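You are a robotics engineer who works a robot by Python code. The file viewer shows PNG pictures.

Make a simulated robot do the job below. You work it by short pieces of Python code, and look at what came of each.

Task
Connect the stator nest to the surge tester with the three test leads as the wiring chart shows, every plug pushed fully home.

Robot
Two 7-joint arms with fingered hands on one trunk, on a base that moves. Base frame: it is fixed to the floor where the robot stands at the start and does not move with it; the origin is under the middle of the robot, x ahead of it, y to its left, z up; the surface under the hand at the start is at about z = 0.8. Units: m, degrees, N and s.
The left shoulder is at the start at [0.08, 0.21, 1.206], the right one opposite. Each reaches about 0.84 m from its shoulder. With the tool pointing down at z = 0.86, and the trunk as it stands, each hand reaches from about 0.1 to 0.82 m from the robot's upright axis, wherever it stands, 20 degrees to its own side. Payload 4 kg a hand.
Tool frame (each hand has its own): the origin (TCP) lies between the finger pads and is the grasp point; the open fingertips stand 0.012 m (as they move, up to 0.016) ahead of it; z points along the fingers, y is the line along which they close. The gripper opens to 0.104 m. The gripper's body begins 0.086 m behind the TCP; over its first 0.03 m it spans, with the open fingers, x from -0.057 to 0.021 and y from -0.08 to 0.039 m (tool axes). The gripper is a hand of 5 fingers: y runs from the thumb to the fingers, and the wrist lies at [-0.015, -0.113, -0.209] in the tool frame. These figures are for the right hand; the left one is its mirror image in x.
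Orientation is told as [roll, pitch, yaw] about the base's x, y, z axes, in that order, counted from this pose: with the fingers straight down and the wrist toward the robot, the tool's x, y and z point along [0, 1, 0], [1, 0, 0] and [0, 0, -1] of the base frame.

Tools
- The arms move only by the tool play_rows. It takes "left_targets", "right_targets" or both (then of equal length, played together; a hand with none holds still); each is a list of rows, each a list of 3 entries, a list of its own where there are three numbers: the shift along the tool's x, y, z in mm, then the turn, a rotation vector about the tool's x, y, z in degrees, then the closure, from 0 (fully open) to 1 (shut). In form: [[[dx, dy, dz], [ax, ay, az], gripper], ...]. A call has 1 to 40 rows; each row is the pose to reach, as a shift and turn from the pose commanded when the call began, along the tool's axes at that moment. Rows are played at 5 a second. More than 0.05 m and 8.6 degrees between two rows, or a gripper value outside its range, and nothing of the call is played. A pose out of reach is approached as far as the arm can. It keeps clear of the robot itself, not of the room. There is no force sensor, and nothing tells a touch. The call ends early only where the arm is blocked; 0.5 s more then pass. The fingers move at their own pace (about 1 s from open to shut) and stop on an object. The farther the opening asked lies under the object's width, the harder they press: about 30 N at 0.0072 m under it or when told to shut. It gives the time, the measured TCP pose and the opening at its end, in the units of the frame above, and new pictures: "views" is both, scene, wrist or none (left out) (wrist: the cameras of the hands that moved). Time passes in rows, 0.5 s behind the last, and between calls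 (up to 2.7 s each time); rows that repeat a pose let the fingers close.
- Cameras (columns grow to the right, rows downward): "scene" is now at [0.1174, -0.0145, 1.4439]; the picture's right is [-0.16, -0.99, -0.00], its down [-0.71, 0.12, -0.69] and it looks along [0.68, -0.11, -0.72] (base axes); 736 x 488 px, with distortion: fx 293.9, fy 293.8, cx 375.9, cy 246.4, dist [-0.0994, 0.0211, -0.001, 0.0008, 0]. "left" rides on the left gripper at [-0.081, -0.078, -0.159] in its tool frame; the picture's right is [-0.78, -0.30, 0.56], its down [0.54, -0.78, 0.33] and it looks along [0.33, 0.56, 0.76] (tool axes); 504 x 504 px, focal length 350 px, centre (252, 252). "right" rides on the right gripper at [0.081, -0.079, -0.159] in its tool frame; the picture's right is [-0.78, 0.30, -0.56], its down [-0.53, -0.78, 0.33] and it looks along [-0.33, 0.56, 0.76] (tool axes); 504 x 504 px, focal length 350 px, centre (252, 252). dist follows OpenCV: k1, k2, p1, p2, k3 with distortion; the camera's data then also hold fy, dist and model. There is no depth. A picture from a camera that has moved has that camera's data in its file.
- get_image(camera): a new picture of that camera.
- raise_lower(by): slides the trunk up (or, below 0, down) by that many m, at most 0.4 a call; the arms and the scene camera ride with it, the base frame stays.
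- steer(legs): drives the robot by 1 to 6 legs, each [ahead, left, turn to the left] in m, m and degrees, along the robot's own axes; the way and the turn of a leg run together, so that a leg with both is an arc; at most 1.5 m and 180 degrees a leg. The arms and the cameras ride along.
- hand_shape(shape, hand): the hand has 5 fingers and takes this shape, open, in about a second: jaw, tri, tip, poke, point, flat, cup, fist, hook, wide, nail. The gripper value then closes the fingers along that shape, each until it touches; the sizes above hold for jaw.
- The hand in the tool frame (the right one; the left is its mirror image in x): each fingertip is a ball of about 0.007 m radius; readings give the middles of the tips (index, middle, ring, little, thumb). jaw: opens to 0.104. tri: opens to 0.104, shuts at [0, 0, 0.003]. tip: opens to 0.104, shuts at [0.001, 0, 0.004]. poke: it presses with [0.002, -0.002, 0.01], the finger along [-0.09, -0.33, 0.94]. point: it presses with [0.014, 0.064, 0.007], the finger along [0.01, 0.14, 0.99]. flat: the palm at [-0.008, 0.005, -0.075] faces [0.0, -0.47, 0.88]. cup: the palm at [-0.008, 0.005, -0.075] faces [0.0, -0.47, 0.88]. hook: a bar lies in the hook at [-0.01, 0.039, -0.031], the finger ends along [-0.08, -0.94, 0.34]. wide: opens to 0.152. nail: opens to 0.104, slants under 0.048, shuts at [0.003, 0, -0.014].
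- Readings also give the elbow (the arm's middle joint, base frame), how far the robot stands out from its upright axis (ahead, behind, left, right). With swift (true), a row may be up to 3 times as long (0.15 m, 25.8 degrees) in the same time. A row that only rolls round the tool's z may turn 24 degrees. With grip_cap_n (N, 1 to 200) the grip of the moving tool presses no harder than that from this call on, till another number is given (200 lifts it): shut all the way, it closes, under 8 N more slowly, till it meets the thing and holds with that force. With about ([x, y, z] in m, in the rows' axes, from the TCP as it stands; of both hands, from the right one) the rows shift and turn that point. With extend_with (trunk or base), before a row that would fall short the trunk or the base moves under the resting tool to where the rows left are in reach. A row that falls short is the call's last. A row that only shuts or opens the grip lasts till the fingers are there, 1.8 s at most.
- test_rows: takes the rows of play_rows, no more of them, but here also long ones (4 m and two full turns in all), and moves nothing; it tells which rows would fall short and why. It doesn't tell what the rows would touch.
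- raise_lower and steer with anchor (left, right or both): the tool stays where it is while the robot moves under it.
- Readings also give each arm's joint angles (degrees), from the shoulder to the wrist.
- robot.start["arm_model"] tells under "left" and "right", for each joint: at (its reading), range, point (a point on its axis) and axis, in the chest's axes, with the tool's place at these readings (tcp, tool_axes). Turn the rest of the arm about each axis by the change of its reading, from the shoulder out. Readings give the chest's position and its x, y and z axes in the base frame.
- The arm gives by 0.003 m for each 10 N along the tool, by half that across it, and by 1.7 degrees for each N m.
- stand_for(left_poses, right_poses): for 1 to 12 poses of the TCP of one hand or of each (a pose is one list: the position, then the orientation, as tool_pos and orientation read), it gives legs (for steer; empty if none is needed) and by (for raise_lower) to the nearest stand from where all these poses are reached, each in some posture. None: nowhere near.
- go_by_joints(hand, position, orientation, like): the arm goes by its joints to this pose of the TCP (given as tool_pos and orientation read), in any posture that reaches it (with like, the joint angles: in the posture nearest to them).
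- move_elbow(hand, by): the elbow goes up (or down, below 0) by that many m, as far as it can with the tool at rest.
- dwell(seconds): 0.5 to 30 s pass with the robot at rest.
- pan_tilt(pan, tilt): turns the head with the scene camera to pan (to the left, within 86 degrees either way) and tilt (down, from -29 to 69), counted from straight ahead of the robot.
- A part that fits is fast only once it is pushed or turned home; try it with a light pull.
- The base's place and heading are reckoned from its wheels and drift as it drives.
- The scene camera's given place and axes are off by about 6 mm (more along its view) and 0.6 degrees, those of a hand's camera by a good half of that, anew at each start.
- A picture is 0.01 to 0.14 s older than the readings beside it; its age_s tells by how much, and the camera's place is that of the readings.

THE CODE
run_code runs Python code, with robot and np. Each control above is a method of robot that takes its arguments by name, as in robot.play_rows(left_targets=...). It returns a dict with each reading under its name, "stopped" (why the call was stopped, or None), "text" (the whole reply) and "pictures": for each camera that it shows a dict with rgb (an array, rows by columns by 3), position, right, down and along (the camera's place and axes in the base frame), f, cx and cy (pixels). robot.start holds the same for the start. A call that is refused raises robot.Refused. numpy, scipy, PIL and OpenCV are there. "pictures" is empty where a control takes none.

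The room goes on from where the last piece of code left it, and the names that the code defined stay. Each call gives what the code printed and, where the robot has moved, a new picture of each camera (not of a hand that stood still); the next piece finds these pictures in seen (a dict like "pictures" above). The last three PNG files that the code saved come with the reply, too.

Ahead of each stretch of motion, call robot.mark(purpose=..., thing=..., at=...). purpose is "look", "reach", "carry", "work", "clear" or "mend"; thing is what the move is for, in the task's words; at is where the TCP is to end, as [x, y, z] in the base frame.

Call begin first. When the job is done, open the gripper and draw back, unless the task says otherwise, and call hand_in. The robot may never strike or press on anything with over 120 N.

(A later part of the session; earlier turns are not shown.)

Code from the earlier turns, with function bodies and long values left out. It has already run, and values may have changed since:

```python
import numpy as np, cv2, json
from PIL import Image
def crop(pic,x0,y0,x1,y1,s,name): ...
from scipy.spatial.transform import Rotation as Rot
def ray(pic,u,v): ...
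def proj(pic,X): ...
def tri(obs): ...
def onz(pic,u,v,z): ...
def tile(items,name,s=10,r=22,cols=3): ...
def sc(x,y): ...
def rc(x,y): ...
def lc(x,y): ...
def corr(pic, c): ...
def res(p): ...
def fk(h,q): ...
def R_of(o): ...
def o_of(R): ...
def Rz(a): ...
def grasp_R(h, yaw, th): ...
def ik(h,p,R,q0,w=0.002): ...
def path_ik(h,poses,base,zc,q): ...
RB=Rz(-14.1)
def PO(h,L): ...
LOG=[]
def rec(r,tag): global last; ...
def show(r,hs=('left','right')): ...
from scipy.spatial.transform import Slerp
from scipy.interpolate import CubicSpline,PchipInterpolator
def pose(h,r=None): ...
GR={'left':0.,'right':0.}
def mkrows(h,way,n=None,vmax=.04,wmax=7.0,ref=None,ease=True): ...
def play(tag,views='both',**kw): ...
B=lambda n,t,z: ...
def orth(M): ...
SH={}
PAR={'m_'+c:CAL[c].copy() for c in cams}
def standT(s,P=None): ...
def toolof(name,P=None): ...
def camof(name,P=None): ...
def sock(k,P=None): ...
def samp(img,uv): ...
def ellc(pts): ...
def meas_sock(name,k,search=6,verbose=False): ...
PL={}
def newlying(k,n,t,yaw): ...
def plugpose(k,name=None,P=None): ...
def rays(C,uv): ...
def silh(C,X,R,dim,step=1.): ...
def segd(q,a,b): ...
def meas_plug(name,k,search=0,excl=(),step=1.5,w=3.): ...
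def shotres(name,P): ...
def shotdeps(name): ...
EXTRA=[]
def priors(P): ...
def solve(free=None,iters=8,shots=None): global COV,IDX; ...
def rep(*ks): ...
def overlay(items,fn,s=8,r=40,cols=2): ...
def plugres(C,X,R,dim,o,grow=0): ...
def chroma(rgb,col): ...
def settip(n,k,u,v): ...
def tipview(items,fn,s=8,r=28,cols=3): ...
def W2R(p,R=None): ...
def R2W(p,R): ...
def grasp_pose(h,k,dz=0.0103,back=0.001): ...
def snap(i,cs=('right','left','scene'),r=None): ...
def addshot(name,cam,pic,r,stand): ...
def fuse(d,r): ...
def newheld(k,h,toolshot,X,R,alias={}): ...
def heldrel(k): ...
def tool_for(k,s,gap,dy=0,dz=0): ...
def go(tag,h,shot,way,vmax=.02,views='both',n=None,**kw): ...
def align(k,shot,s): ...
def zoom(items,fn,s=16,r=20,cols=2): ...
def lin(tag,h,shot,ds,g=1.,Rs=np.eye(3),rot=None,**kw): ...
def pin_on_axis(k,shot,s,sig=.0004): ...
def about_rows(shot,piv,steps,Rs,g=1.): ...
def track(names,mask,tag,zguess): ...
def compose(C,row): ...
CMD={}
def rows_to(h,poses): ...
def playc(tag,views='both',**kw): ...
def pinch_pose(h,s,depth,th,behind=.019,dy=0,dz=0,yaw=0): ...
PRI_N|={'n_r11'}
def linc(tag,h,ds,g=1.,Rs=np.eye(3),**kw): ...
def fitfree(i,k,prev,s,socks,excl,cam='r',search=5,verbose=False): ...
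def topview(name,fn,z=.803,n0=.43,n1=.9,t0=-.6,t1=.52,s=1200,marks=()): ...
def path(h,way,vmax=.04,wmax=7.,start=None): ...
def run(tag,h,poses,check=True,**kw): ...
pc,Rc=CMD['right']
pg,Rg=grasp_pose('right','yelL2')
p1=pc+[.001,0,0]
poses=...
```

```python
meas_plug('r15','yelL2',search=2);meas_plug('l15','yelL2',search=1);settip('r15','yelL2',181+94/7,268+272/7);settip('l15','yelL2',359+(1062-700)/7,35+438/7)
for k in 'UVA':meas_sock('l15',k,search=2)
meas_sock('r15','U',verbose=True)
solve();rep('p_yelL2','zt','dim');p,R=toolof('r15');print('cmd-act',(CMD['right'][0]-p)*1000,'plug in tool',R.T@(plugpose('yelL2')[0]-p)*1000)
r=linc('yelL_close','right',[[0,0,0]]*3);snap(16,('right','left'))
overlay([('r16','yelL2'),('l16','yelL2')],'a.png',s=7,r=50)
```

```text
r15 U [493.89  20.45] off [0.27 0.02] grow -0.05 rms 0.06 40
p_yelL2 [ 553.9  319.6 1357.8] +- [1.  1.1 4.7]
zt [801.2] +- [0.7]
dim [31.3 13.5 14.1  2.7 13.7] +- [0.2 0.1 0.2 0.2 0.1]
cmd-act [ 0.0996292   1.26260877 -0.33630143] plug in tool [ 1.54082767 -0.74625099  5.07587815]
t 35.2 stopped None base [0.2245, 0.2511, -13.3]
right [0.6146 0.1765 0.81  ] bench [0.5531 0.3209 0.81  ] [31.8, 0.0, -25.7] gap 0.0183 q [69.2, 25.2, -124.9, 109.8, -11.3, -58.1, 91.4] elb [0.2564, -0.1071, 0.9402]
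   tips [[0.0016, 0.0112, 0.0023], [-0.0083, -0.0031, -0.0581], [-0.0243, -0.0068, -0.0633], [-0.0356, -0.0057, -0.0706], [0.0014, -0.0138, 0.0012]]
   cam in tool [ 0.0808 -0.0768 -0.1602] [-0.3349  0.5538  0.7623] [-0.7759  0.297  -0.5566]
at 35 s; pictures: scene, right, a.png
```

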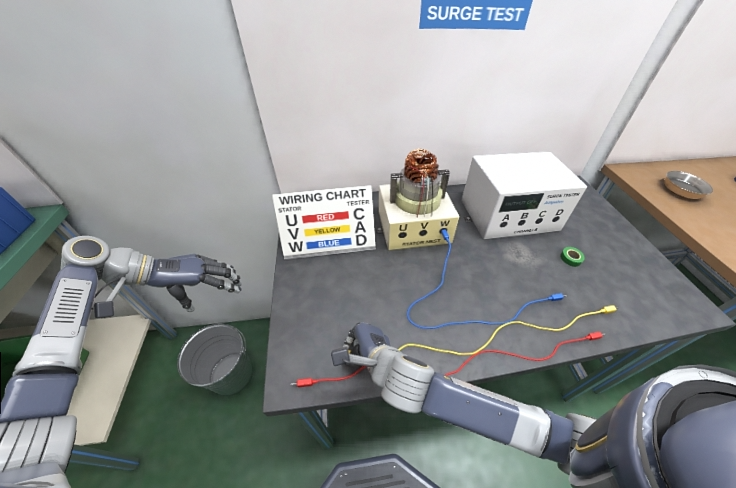

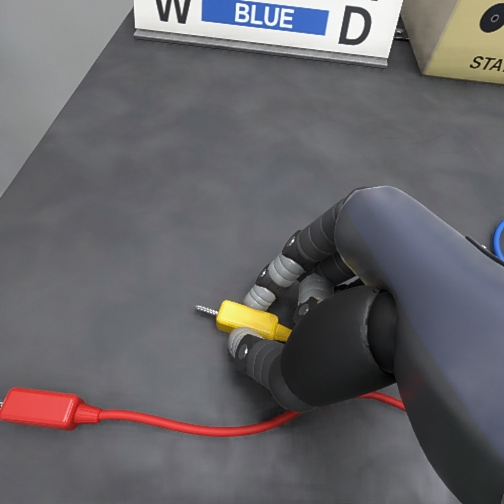

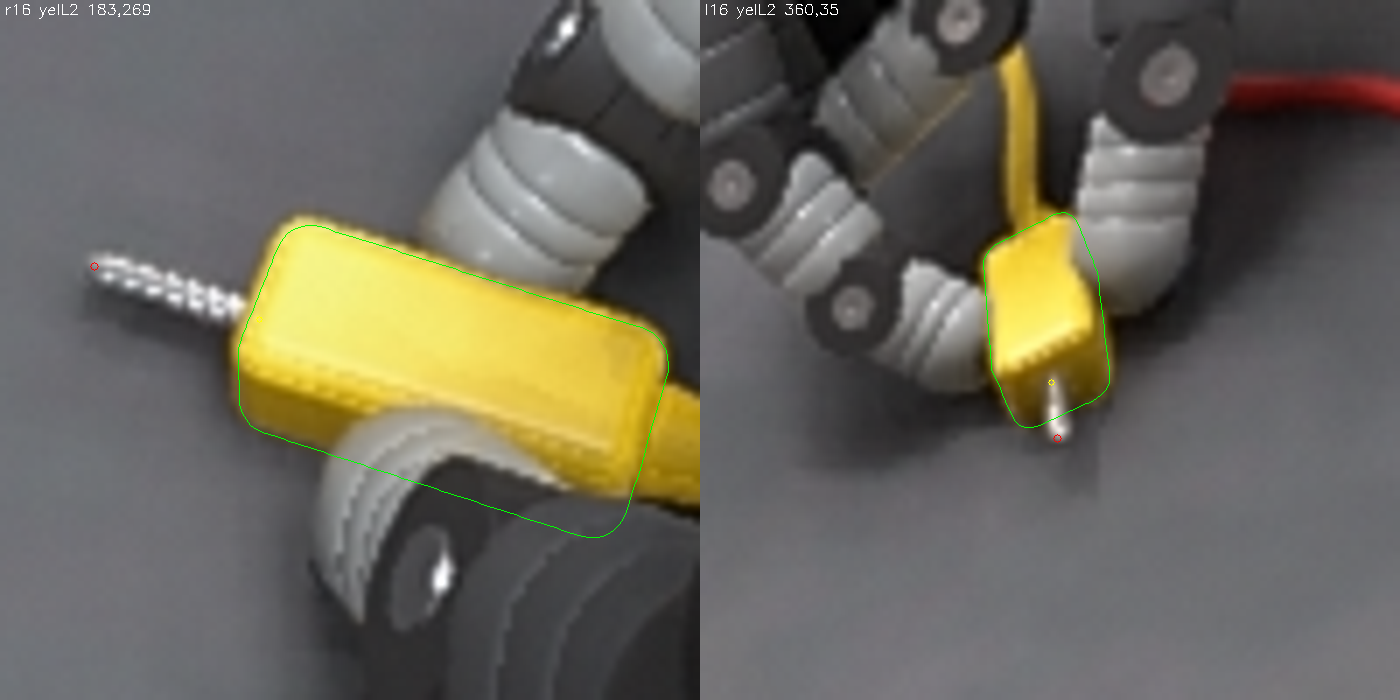

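```python
newheld('yh0','right','r16',*plugpose('yelL2'),{'l16':'r16'})
exy=[(183+410/7,269+480/7,14),(183+510/7,269+510/7,10),(183+590/7,269+520/7,6)]
meas_sock('r16','U',verbose=True)
for k in 'UVA':meas_sock('l16',k,search=2)
meas_plug('r16','yh0',search=2,excl=exy);meas_plug('l16','yh0',search=1,excl=[(360+400/7,35+270/7,7)]);settip('r16','yh0',183+90/7,269+262/7);settip('l16','yh0',360+(1059-700)/7,35+435/7)
PRI_N|={'n_r16'}
def ontable(k,shot):
    def f(P):
        X,R=plugpose(k,shot,P);return np.r_[(X[2]-P['zt'][0]-P['dim'][2]/2)/.0003,R[2,:2]/np.radians(1)]
    return f
EXTRA.append(ontable('yh0','r16'))
solve();rep('p_yh0','p_bh0','p_bh1');p,R=toolof('r16');print('cmd-act',(CMD['right'][0]-p)*1000)
pt,Rt=tool_for('yh0','V',.007,dy=-.001,dz=.001);p0,R0_=CMD['right'];print(pt,o_of(Rt))
mid=Slerp([0,1],Rot.from_matrix([R0_,Rt]))
way=[(p0+[0.004,0,.025],R0_,1,.015),(np.array([.65,.27,.885]),mid(.45).as_matrix(),1),(np.array([.735,.13,.882]),mid(.92).as_matrix(),1),(pt+[-.035,.002,.002],Rt,1,.025),(pt,Rt,1,.014)]
poses=path('right',way,vmax=.035);print(len(poses))
robot.mark(purpose='carry',thing='yellow test lead, plug to stator nest socket V',at=W2R(tool_for('yh0','V',-.009)[0]).tolist())
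r=run('yel_nearV','right',poses);snap(17)
newheld('yh1','right','r17',*plugpose('yh0','r17'),{'l17':'r17'})
overlay([('r17','yh1'),('l17','yh1')],'a.png',s=7,r=50)
```

```text
r16 U [494.89  18.25] off [-1.01  0.28] grow -0.13 rms 0.06 40
p_yh0 [ 1.3 -0.6  3.4  3.1 -5.7  8. ] +- [ 0.5  0.5  0.7 15.5 12.3  7.7]
p_bh0 [  0.   -0.1   5.1   0.1 -16.8  -0.3] +- [ 0.5  0.5  0.8 13.5 11.3  6.1]
p_bh1 [  0.2  -1.5   5.8   3.2 -24.6  32.8] +- [ 0.5  0.5  0.8 18.5 17.1  9.4]
cmd-act [-0.11677258  0.07433974  0.93865693]
[0.81260041 0.06306853 0.86287288] [ 31.46339029  -0.11262207 -90.57887316]
18
t 39.8 stopped None base [0.2245, 0.2511, -13.3]
right [ 0.8083 -0.1321  0.8621] bench [0.8161 0.0688 0.8621] [31.3, -0.4, -104.3] gap 0.0157 q [13.6, 45.3, -47.6, 63.0, -15.0, -90.0, 126.7] elb [0.4299, -0.0747, 0.9846]
   tips [[0.001, 0.0111, 0.0035], [-0.0092, -0.0026, -0.0586], [-0.0248, -0.0035, -0.0655], [-0.038, -0.0059, -0.0697], [0.0019, -0.0134, 0.0022]]
   cam in tool [ 0.0822 -0.0782 -0.1582] [-0.3344  0.5544  0.7621] [-0.7752  0.2981 -0.5571]
at 40 s; pictures: scene, right, a.png
```

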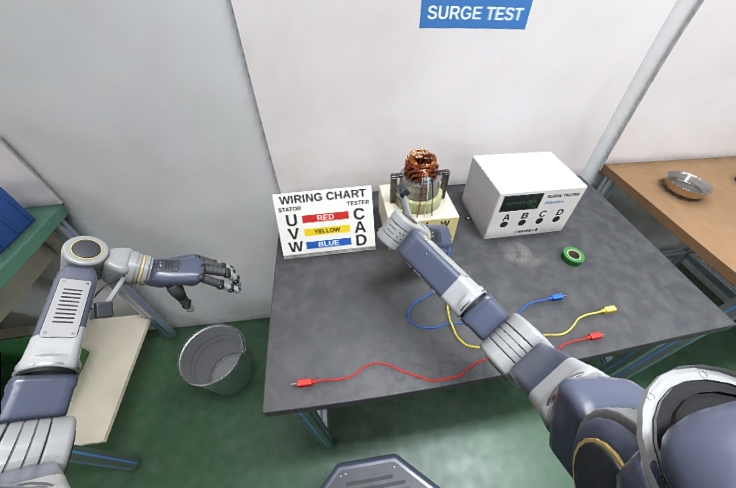

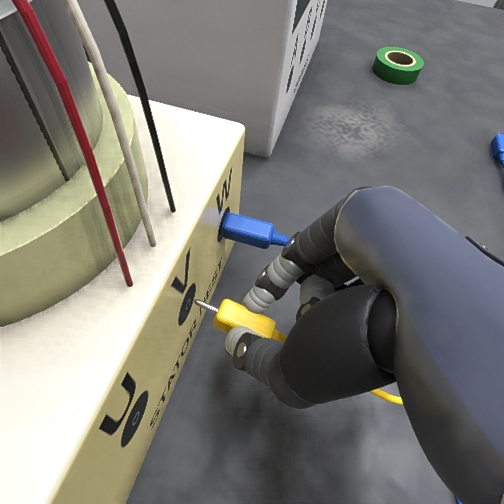

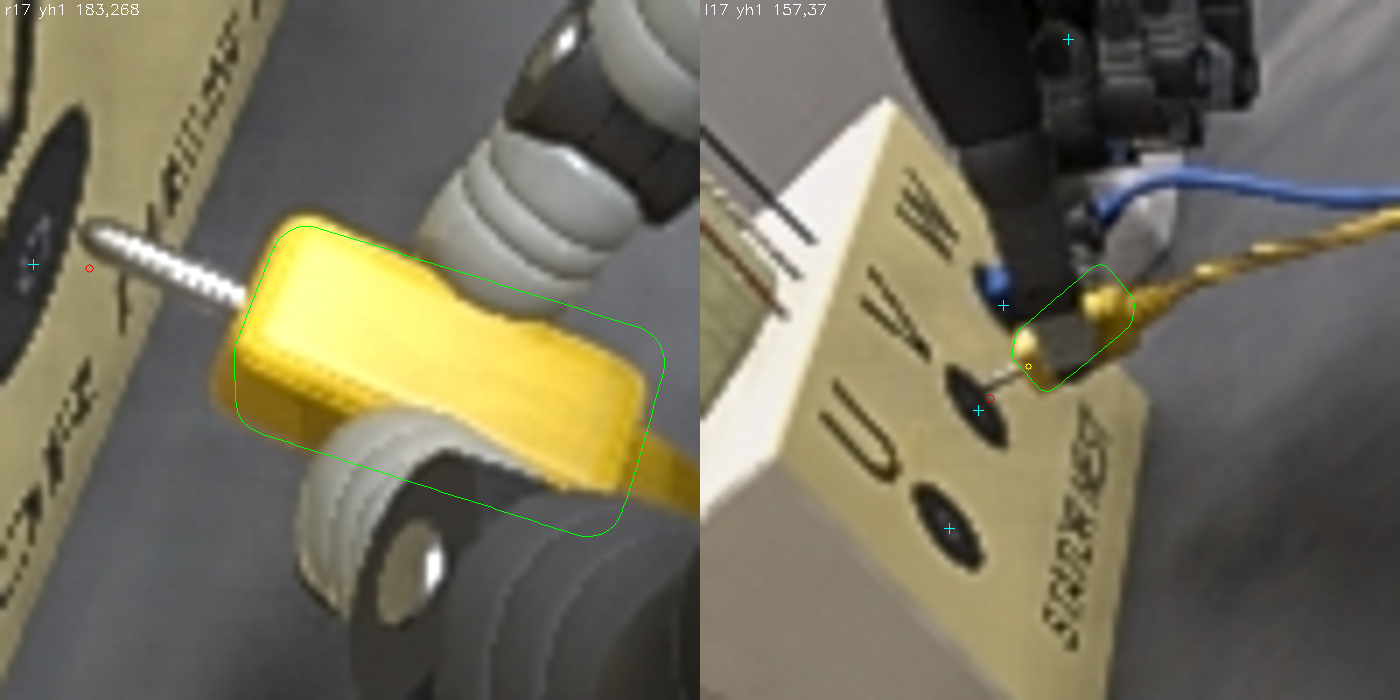

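```python
for k in 'UV': meas_sock('r17',k,verbose=True)
meas_sock('l17','U',search=2,verbose=True)
PAR['p_yh1'][3:]=[0,np.radians(-12),np.radians(-3)]
PRI_N|={'n_r17'}
SH['r17']['plugs']['yh1']=dict(uv=None,d=None,tip=None);del SH['r17']['plugs']['yh1']
exy=[(183+390/7,268+480/7,14),(183+500/7,268+510/7,10),(183+590/7,268+530/7,7),(183+490/7,268+300/7,8)]
solve(free={'n_r17','n_l17'},shots=['r17','l17'],iters=3)
meas_plug('r17','yh1',search=3,excl=exy);settip('r17','yh1',183+80/7,268+229/7)
meas_plug('l17','yh1',search=1,excl=[(157+365/7,37+335/7,6)])
EXTRA.append(lambda P:P['p_yh1'][3]/.1)
for it in range(2):
    solve(free={'n_r17','n_l17','p_yh1'},shots=['r17','l17']);meas_plug('r17','yh1',excl=exy)
solve(free={'n_r17','n_l17','p_yh1'},shots=['r17','l17']);rep('p_yh1');align('yh1','r17','V')
overlay([('r17','yh1'),('l17','yh1')],'a.png',s=7,r=50)
zoom([('r17','yh1','V'),('l17','yh1','V')],'b.png',s=14,r=25)
Xs,Rs=sock('W');PL['bW']=('free',);PAR['p_bW']=np.r_[Xs-Rs[:,0]*.016,0,0,0]
meas_plug('r17','bW',search=1);EXTRA.append(pin_on_axis('bW','r17','W',.0002));EXTRA.append(lambda P:P['p_bW'][3:]/[.05,.02,.05])
solve(free={'p_bW'},shots=['r17']);align('bW','r17','W');overlay([('r17','bW')],'c.png',s=12,r=40,cols=1)
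```

```text
r17 U [135.47 418.13] off [-0.17 -2.07] grow -0.1 rms 0.1 48
r17 V [187.46 304.19] off [-0.3  -1.56] grow -0.05 rms 0.09 48
l17 U [192.49 112.25] off [-0.13 -0.16] grow -0.17 rms 0.06 48
p_yh1 [   1.5   -0.8    5.8   58.2 -191.3  -51.3] +- [ 0.3  0.3  0.6 40.9 37.9 19.6]
tip - socket (in, left, up) mm [-3.81 -1.85  3.37] +- [0.28 0.59 1.24] roll,pitch,yaw [  3.4 -10.7  -3.3]
tip - socket (in, left, up) mm [13.29  0.2   0.03] +- [0.15 0.3  0.3 ] roll,pitch,yaw [-3.5  0.1  1.2]
at 40 s; pictures: a.png, b.png, c.png
```

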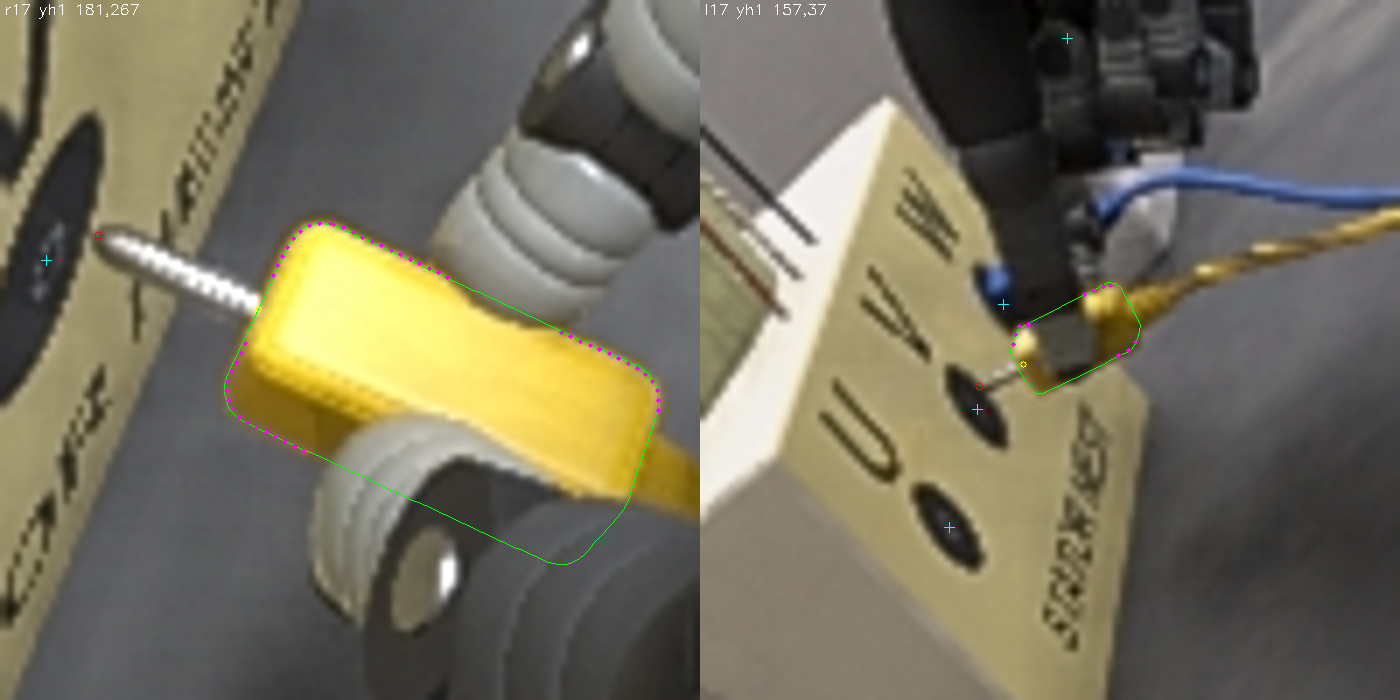

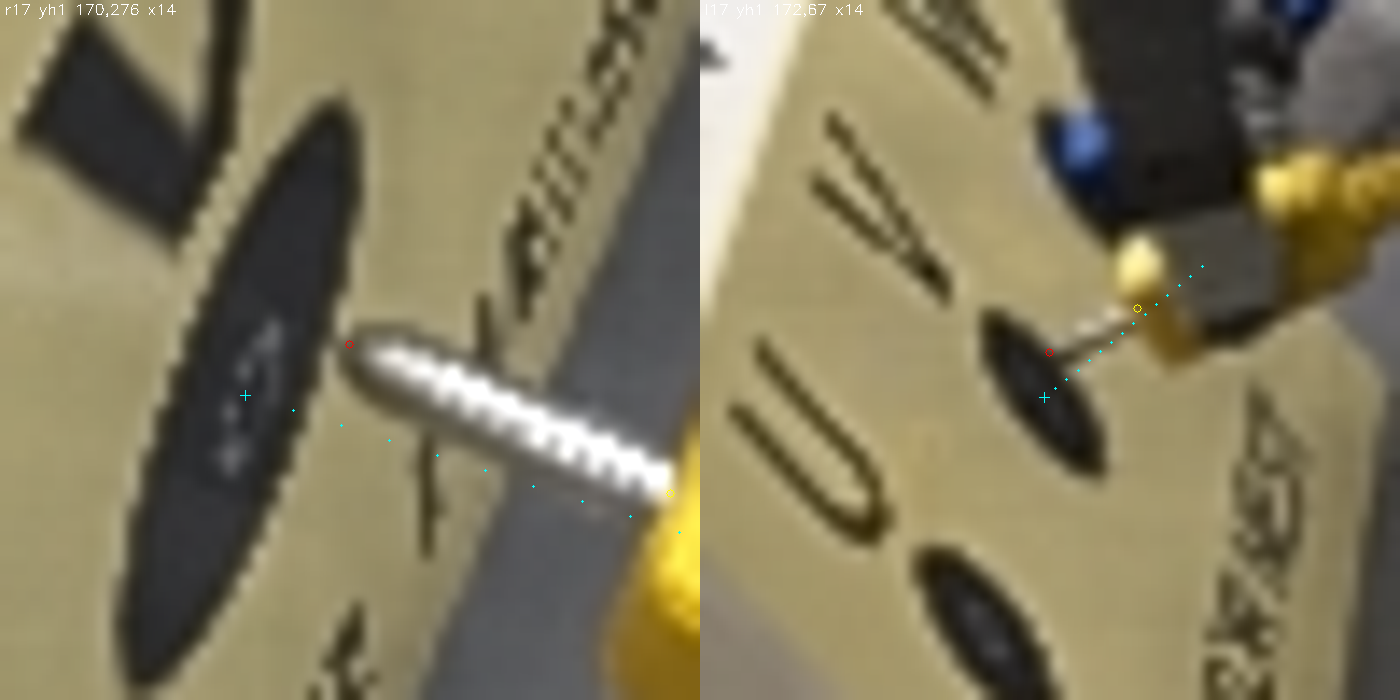

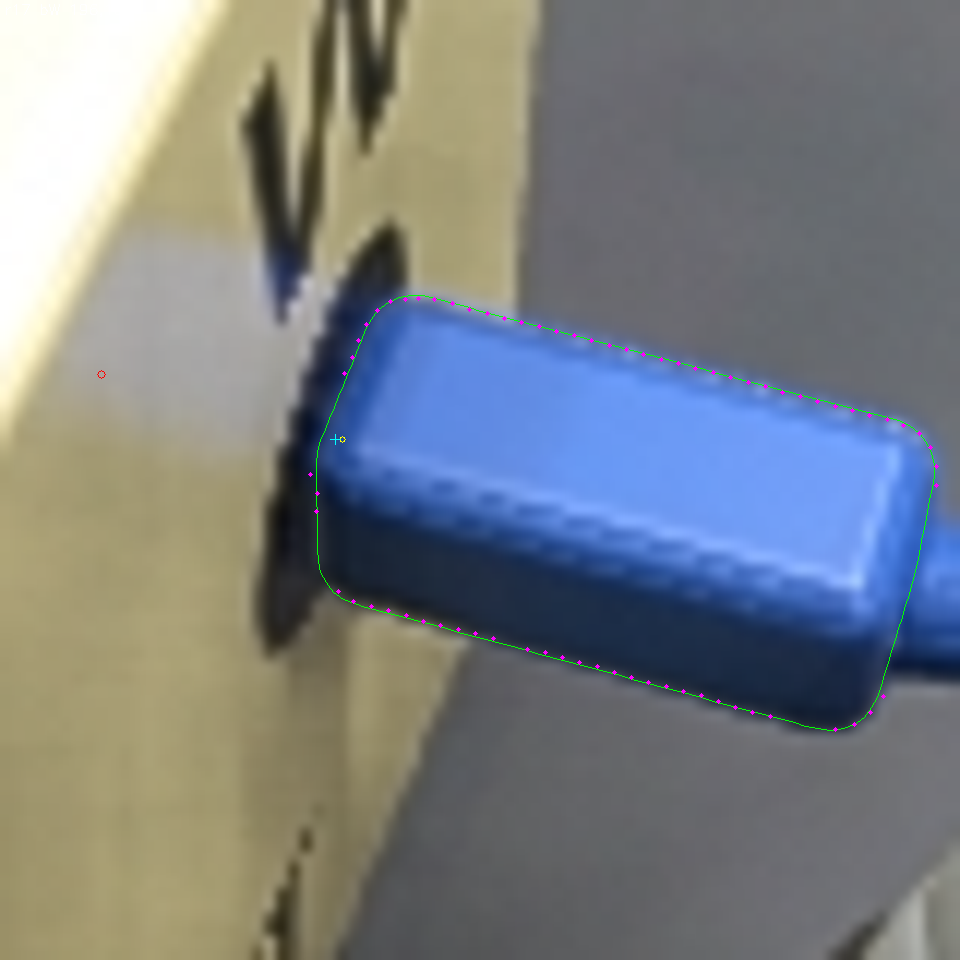

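```python
def resync(h,shot,w=1.):
    p,R=toolof(shot);print('cmd-act',((CMD[h][0]-p)*1000).round(2),np.degrees(Rot.from_matrix(CMD[h][1]@R.T).as_rotvec()).round(2));CMD[h]=(p,R)
resync('right','r17')
def tool_for(k,s,gap,dy=0,dz=0,keeproll=False,pitch=0):
    Xs,Rs=sock(s);xh,Rh=heldrel(k);dim=PAR['dim'];Rp=Rs@Rot.from_euler('y',pitch,degrees=True).as_matrix()
    if keeproll:
        # choose the roll that keeps the closing line level
        a=Rh.T@[0,1,0];Rp=Rp@Rot.from_euler('x',-np.arctan(a[2]/a[1])).as_matrix()
    Xp=Xs-Rs[:,0]*gap-Rp[:,0]*(dim[4]+dim[0]/2)+Rs@[0,dy,dz];Rt=Rp@Rh.T
    return Xp-Rt@xh,Rt
pt,Rt=tool_for('yh1','V',.003,keeproll=True,pitch=-1);print(pt-CMD['right'][0],o_of(Rt))
r=run('yel_alignV','right',path('right',[(pt,Rt,1)],vmax=.003,wmax=3.5));snap(18,('right','left'))
newheld('yh2','right','r18',*plugpose('yh1','r18'),{'l18':'r18'});PRI_N|={'n_r18'}
for k in 'UV': meas_sock('r18',k,verbose=True)
meas_sock('l18','U',search=2,verbose=True)
solve(free={'n_r18','n_l18'},shots=['r18','l18'],iters=3)
overlay([('r18','yh2'),('l18','yh2')],'a.png',s=7,r=50)
zoom([('r18','yh2','V'),('l18','yh2','V')],'b.png',s=14,r=25);align('yh2','r18','V')
```

```text
cmd-act [-2.33 -0.67  1.08] [ 0.24 -0.19  0.07]
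[ 1.07498759e-03 -6.31623266e-05  2.22792009e-03] [ 2.15889273e+01 -5.09433878e-02 -8.73151040e+01]
t 41.4 stopped None base [0.2245, 0.2511, -13.3]
right [ 0.8075 -0.1328  0.8639] bench [0.8155 0.0679 0.8639] [21.9, 0.0, -101.1] gap 0.0154 q [12.1, 50.0, -45.3, 58.3, -9.0, -92.9, 116.9] elb [0.4503, -0.0762, 1.0031]
   tips [[0.001, 0.0111, 0.0035], [-0.0092, -0.0026, -0.0586], [-0.0248, -0.0035, -0.0655], [-0.038, -0.0059, -0.0697], [0.0019, -0.0134, 0.0022]]
   cam in tool [ 0.0838 -0.078  -0.1586] [-0.3346  0.5554  0.7613] [-0.7772  0.2944 -0.5563]
r18 U [127.89 413.67] off [-0.16  0.23] grow -0.14 rms 0.1 48
r18 V [187.77 300.64] off [ 0.18 -0.18] grow -0.13 rms 0.1 48
l18 U [192.47 112.08] off [-0.16 -0.14] grow -0.2 rms 0.05 48
tip - socket (in, left, up) mm [-3.44 -1.82 -0.13] +- [0.1  0.09 0.36] roll,pitch,yaw [ 3.3 -1.3 -0.2]
at 41 s; pictures: scene, right, a.png, b.png
```

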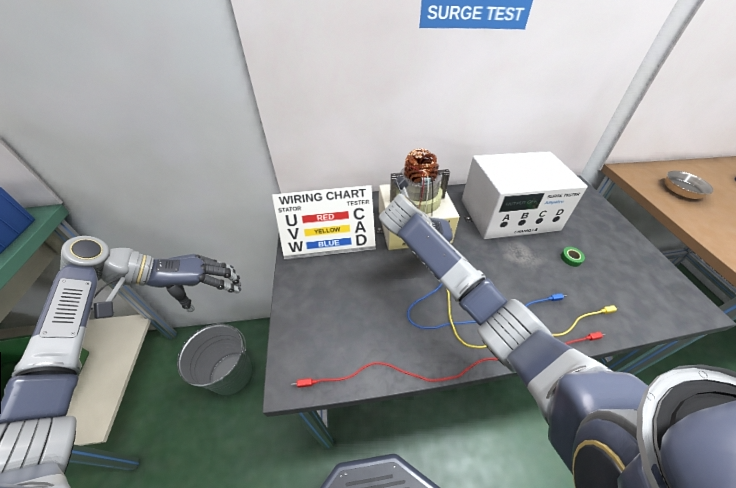

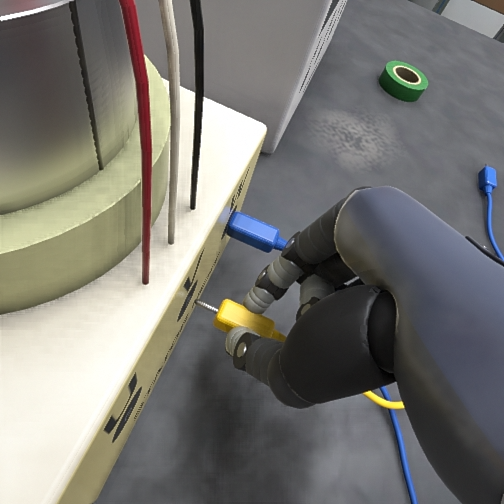

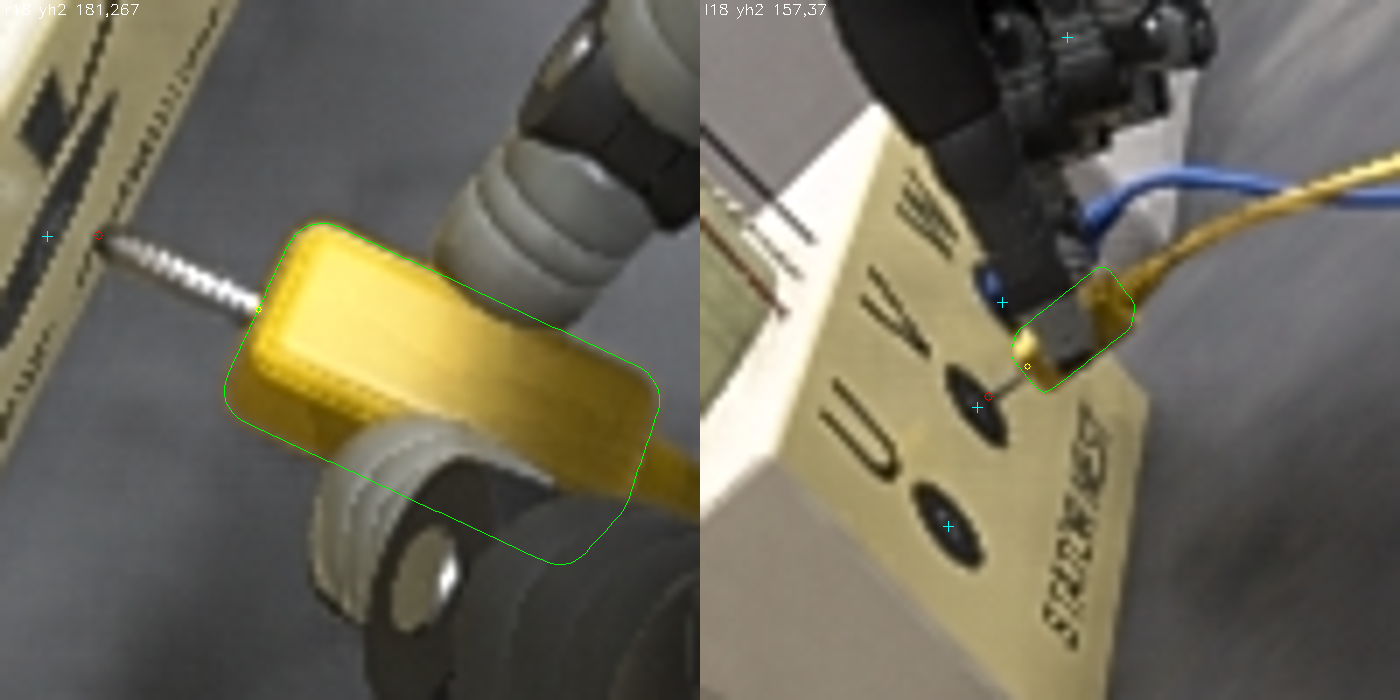

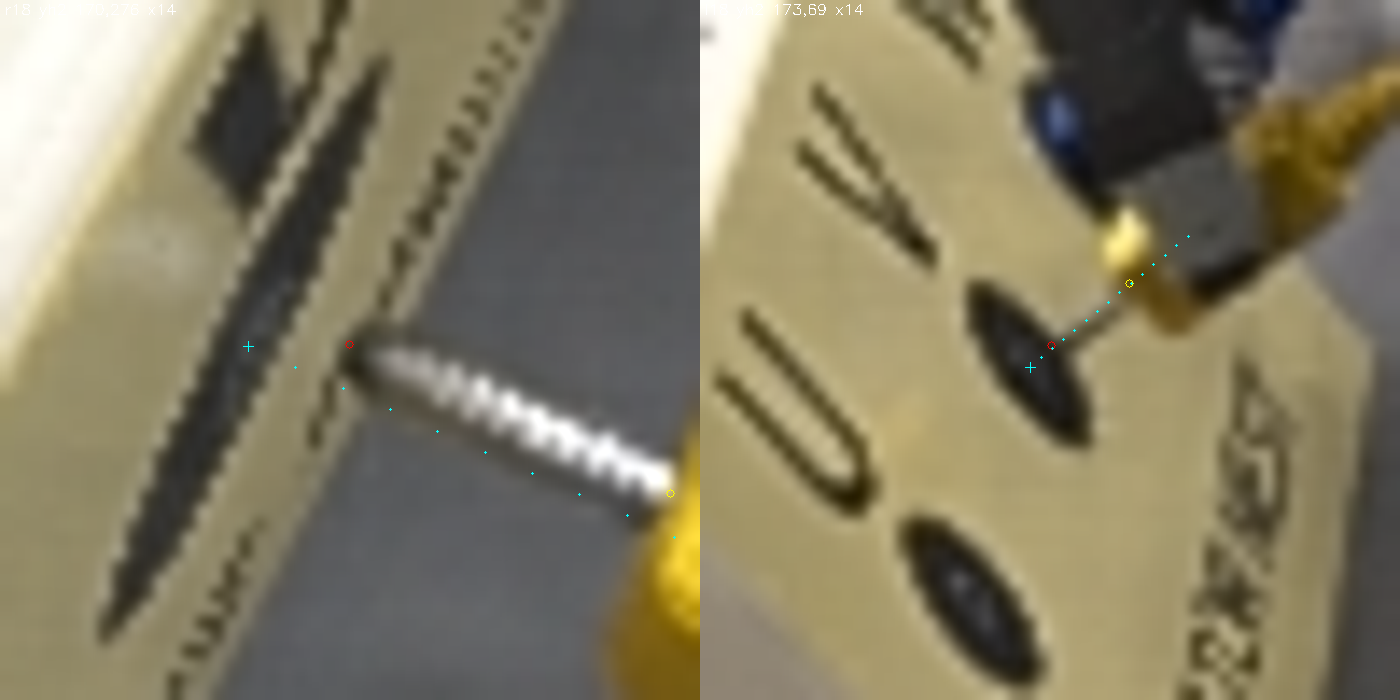

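```python
resync('right','r18');Xs,Rs=sock('V')
robot.mark(purpose='work',thing='yellow test lead, push plug into stator nest socket V',at=W2R(CMD['right'][0]+Rs@[.0125,.0018,.0008]).tolist())
r=linc('yel_startV','right',[[.5,1.8,.8],[2,1.8,.8],[4.5,1.8,.8],[7,1.8,.8]],Rs=Rs);snap(19,('right','left'))
PL['yh2'][1]['l19']='r19';PRI_N|={'n_r19'}
meas_sock('r19','U',verbose=True);meas_sock('l19','U',search=2)
solve(free={'n_r19','n_l19'},shots=['r19','l19'],iters=3)
overlay([('r19','yh2'),('l19','yh2')],'a.png',s=7,r=50)
zoom([('r19','yh2','V'),('l19','yh2','V')],'b.png',s=14,r=25);align('yh2','r19','V');print((CMD['right'][0]-toolof('r19')[0])*1000,RB.T@r['chest position'])
```

```text
cmd-act [0.48 1.71 0.33] [-0.08  0.33  0.22]
t 42.6 stopped None base [0.2245, 0.2511, -13.3]
right [ 0.816  -0.1335  0.8673] bench [0.8239 0.0693 0.8673] [21.9, -0.1, -100.9] gap 0.0153 q [11.6, 51.8, -46.7, 55.8, -7.2, -92.1, 117.6] elb [0.4576, -0.0775, 1.0109]
   tips [[0.001, 0.0111, 0.0035], [-0.0092, -0.0026, -0.0586], [-0.0248, -0.0035, -0.0655], [-0.038, -0.0059, -0.0697], [0.0018, -0.0124, 0.0021]]
   cam in tool [ 0.082  -0.0782 -0.1573] [-0.3346  0.5562  0.7608] [-0.7745  0.2976 -0.5582]
r19 U [144.06 416.5 ] off [-1.02 -0.94] grow -0.13 rms 0.1 48
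tip - socket (in, left, up) mm [ 3.63 -0.02  2.79] +- [0.16 0.1  0.71] roll,pitch,yaw [ 3.2 -1.3  0.1]
[-0.0898472   0.15562303 -2.16590763] [0.16070787 0.30184483 1.2068    ]
at 43 s; pictures: scene, right, a.png, b.png
```

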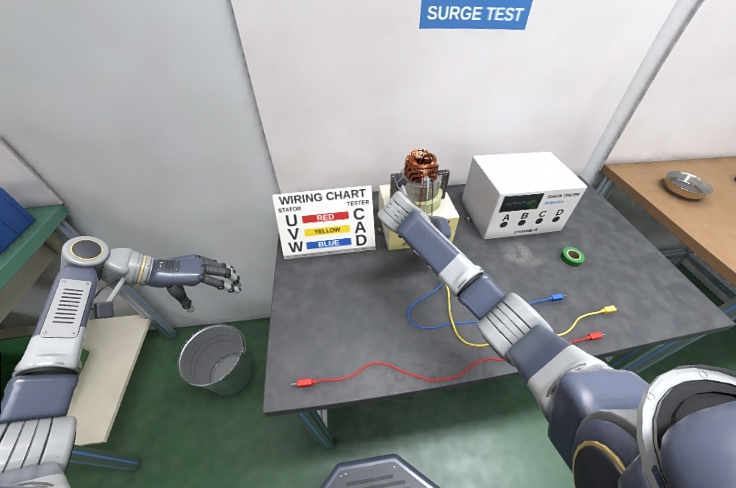

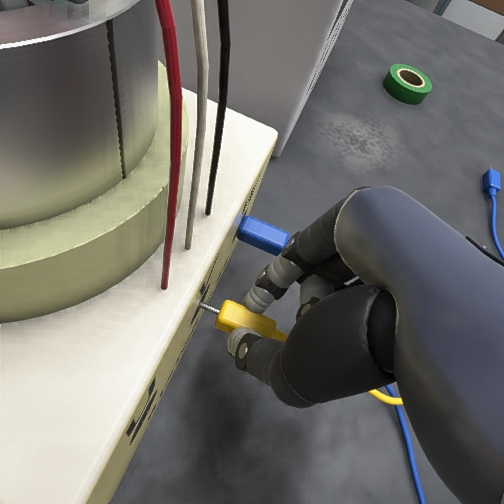

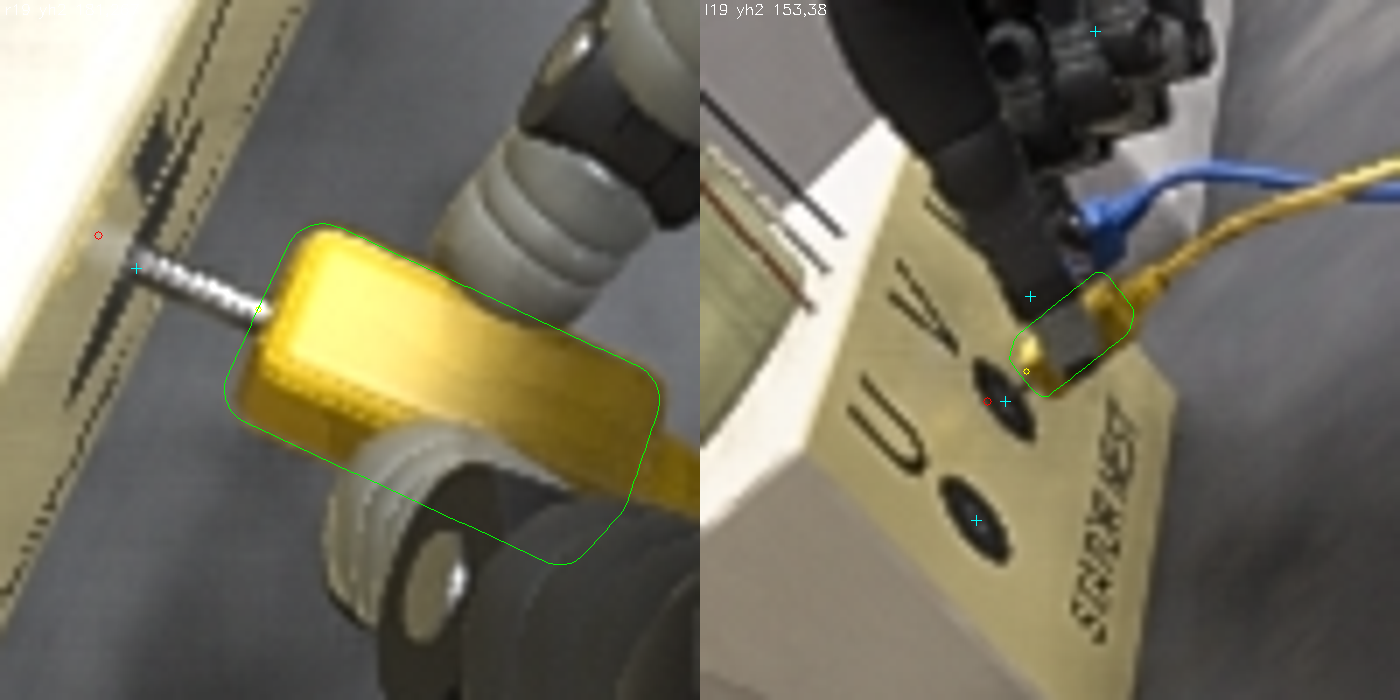

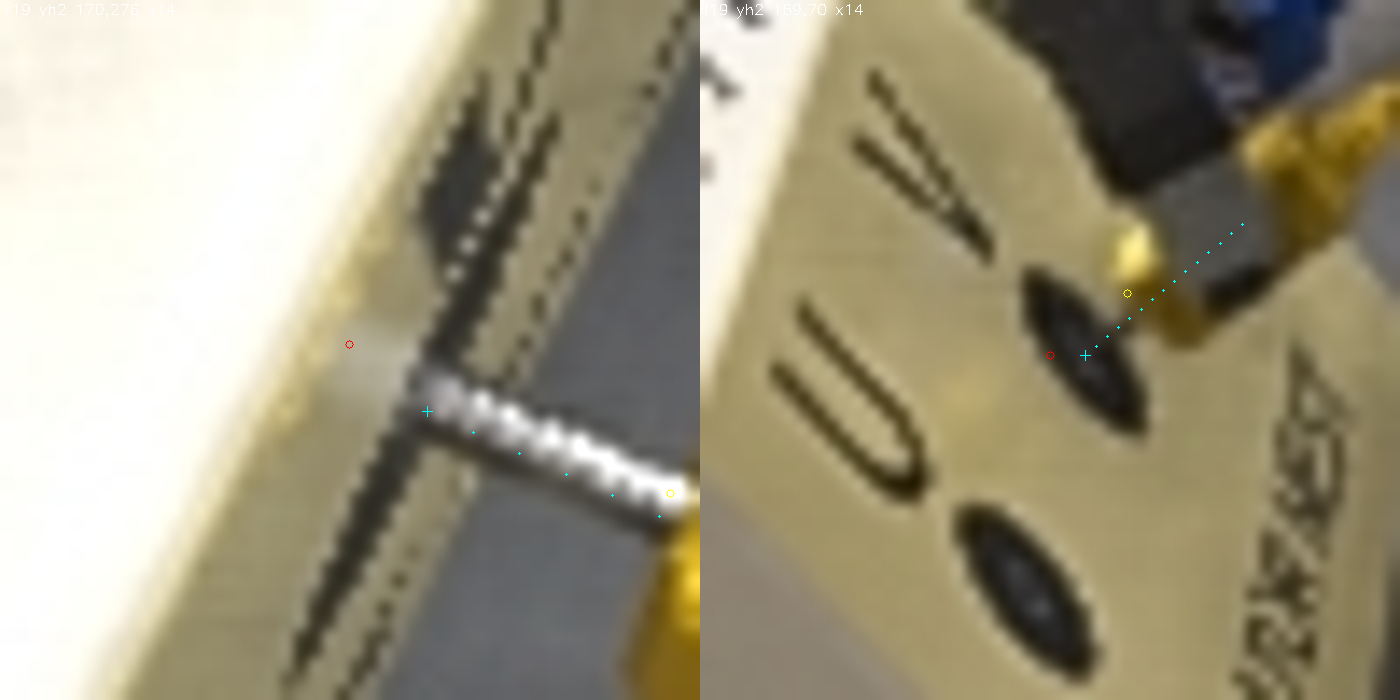

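```python
PL['yh2'][1].pop('l19')
newheld('yh3','right','r19',*plugpose('yh2','r19'),{'l19':'r19'})
EXTRA.append(pin_on_axis('yh3','r19','V',.0006));EXTRA.append(lambda P:P['p_yh3'][3]/.05)
meas_plug('r19','bW',search=1)
fr={'n_r19','n_l19','p_yh3'}
for it in range(2):
    meas_plug('r19','yh3',search=2 if it==0 else 0,excl=exy);meas_plug('l19','yh3',search=1 if it==0 else 0,excl=[(153+370/7,38+335/7,6)]);solve(free=fr,shots=['r19','l19'])
rep('p_yh2','p_yh3','n_r19');align('yh3','r19','V');print((CMD['right'][0]-toolof('r19')[0])*1000)
overlay([('r19','yh3'),('l19','yh3')],'a.png',s=7,r=50)
zoom([('l18','yh2','V'),('l19','yh3','V')],'b.png',s=14,r=25)
for tag,r in LOG[-3:]:
    h='right';a,Bm,_=fk(h,np.array(r[h+'_joint angles']));CA=np.array(r['chest axes']).T
    print(tag,(RB.T@(CA@a+np.array(r['chest position']))*1000).round(1),(RB.T@r['chest position']*1000).round(1),r['trunk travel left (down, up)'],r['left_tool_pos'])
```

```text
p_yh2 [ 1.5 -0.8  5.8  0.   0.   0. ] +- [ 0. -0.  0.  0.  0.  0.]
p_yh3 [ 0.2 -0.4  6.4 10.2 13.7  3.9] +- [ 0.3  0.3  0.5 34.3 22.8 15.3]
n_r19 [-0.7  0.2 -1.3  1.1  0.4 -2.7] +- [0.1 0.1 0.2 1.9 2.  1.1]
tip - socket (in, left, up) mm [ 2.54 -0.39  0.16] +- [0.15 0.32 0.55] roll,pitch,yaw [ 3.8 -0.5  0.2]
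[ 0.05481033  0.12930994 -0.94633615]
yel_nearV [813.4  69.3 865. ] [ 161.8  301.2 1206.4] [-0.581, 0.259] [0.8024, 0.4177, 0.9003]
yel_alignV [814.3  66.9 867.7] [ 162.1  301.3 1206.4] [-0.581, 0.259] [0.8027, 0.4177, 0.9001]
yel_startV [819.9  69.4 868.5] [ 160.7  301.8 1206.8] [-0.581, 0.259] [0.8024, 0.4177, 0.9002]
at 43 s; pictures: a.png, b.png
```

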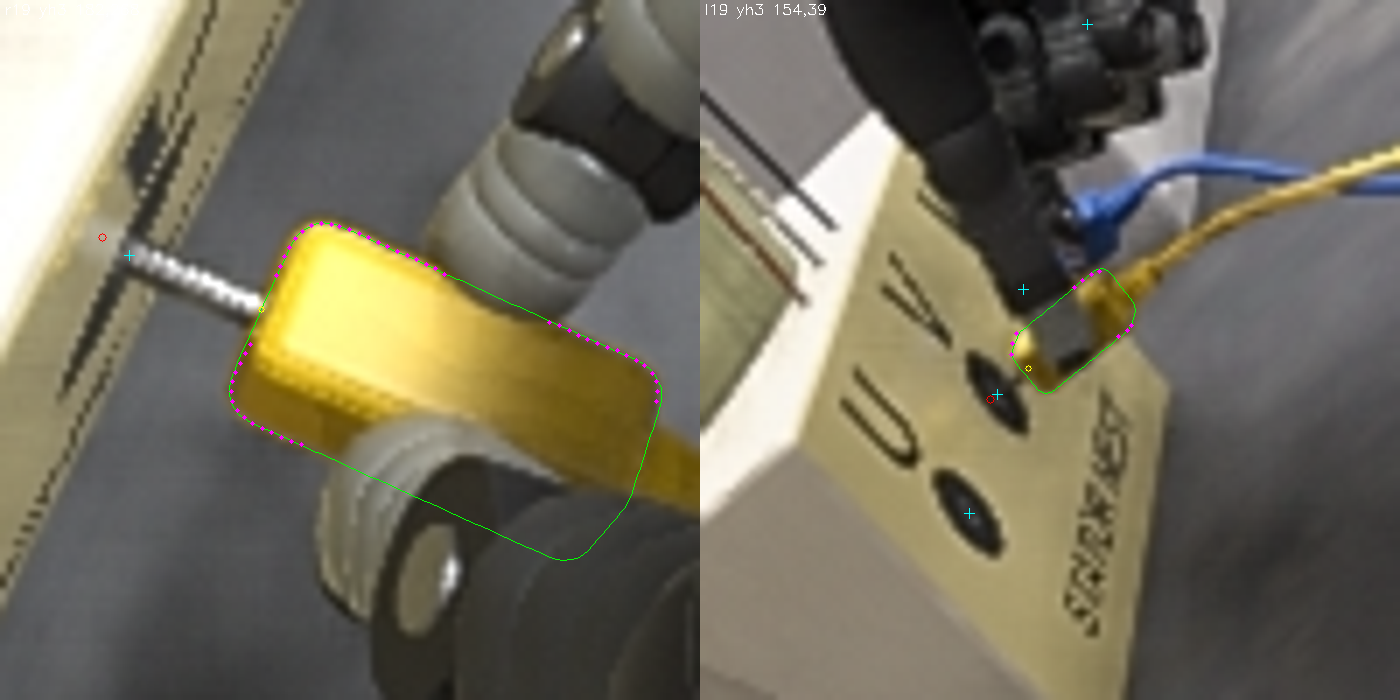

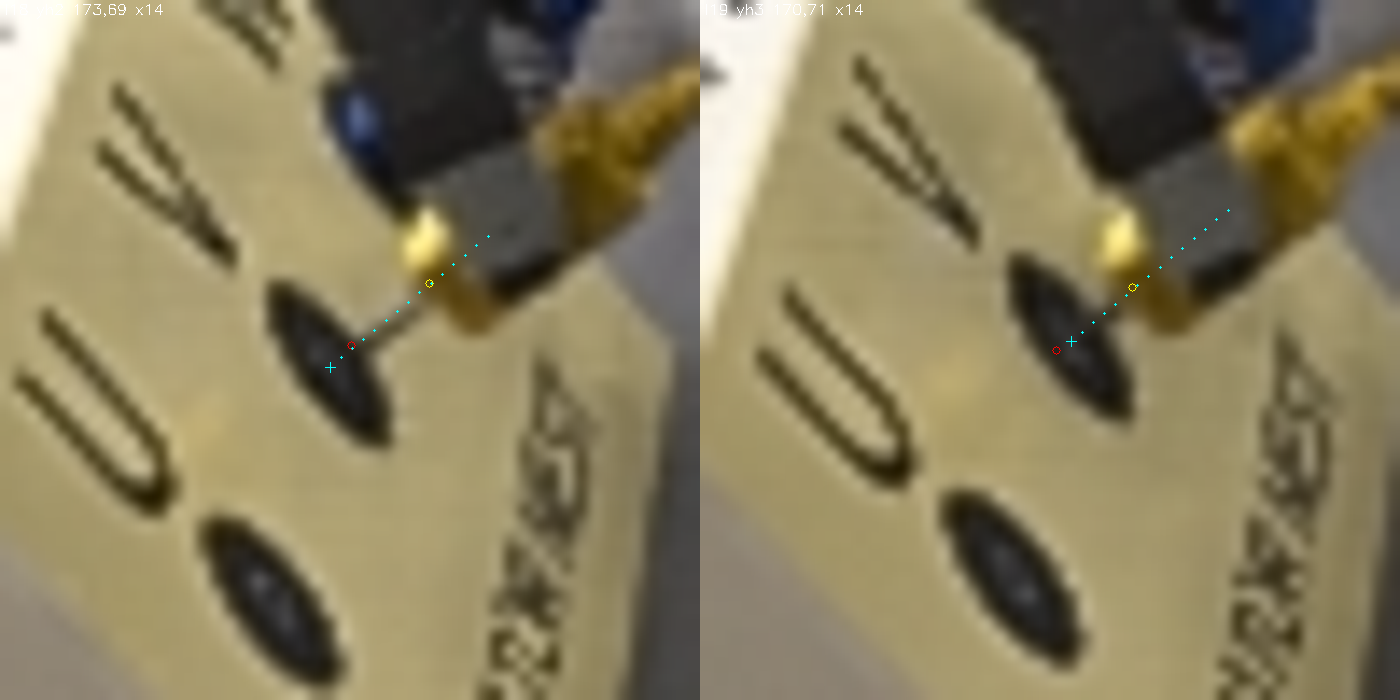

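```python
r=linc('yel_inV','right',[[2.5,0,0],[5,0,0],[7.5,0,0]],Rs=Rs);snap(20,('right','left'))
def fitheld(i,k,prev,s,socks,excl,cam='r',other='l',osocks='U',oexcl=None,extra=(),search=3,axis=True):
    n=cam+str(i);o=other+str(i);h={'r':'right','l':'left'}[cam];PRI_N.add('n_'+n)
    for kk in socks: meas_sock(n,kk)
    for kk in osocks: meas_sock(o,kk,search=2)
    solve(free={'n_'+n,'n_'+o},shots=[n,o],iters=3)
    for e in extra: meas_plug(n,e,search=4)
    solve(free={'n_'+n,'n_'+o},shots=[n,o],iters=3)
    newheld(k,h,n,*plugpose(prev,n),{o:n});EXTRA.append(lambda P:P['p_'+k][3:5]/[.05,.05])
    if axis: EXTRA.append(pin_on_axis(k,n,s,.0005))
    fr={'n_'+n,'n_'+o,'p_'+k}
    for it in range(2):
        meas_plug(n,k,search=search if it==0 else 0,excl=excl);solve(free=fr,shots=[n,o],iters=6)
    rep('p_'+k);align(k,n,s);print('cmd-act',(sock(s)[1].T@(CMD[h][0]-toolof(n)[0])*1000).round(1),'chest',(RB.T@SH[n]['r']['chest position']).round(4))
    overlay([(n,k),(o,k)],'a.png',s=7,r=50)
fitheld(20,'yh4','yh3','V','',exy,extra=['bW'])
```

```text
t 43.7 stopped None base [0.2244, 0.2511, -13.3]
right [ 0.8192 -0.1373  0.8662] bench [0.828  0.0664 0.8662] [21.6, 0.0, -100.9] gap 0.0134 q [11.0, 52.8, -46.3, 53.6, -6.8, -91.1, 117.3] elb [0.4616, -0.0789, 1.0161]
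   tips [[0.001, 0.0111, 0.0035], [-0.0092, -0.0026, -0.0586], [-0.0248, -0.0035, -0.0655], [-0.038, -0.0059, -0.0697], [-0.0011, -0.0114, 0.0011]]
   cam in tool [ 0.0831 -0.0792 -0.1577] [-0.3336  0.5586  0.7595] [-0.7758  0.2951 -0.5577]
p_yh4 [ -1.8   0.6   6.4   2.7  -9.2 114.8] +- [ 0.4  0.5  0.9 39.  33.  20.8]
tip - socket (in, left, up) mm [4.96 0.08 0.25] +- [0.25 0.33 0.51] roll,pitch,yaw [ 3.8 -1.2  6.8]
cmd-act [ 3.   2.  -1.4] chest [0.1604 0.3029 1.2065]
at 44 s; pictures: scene, right, a.png
```

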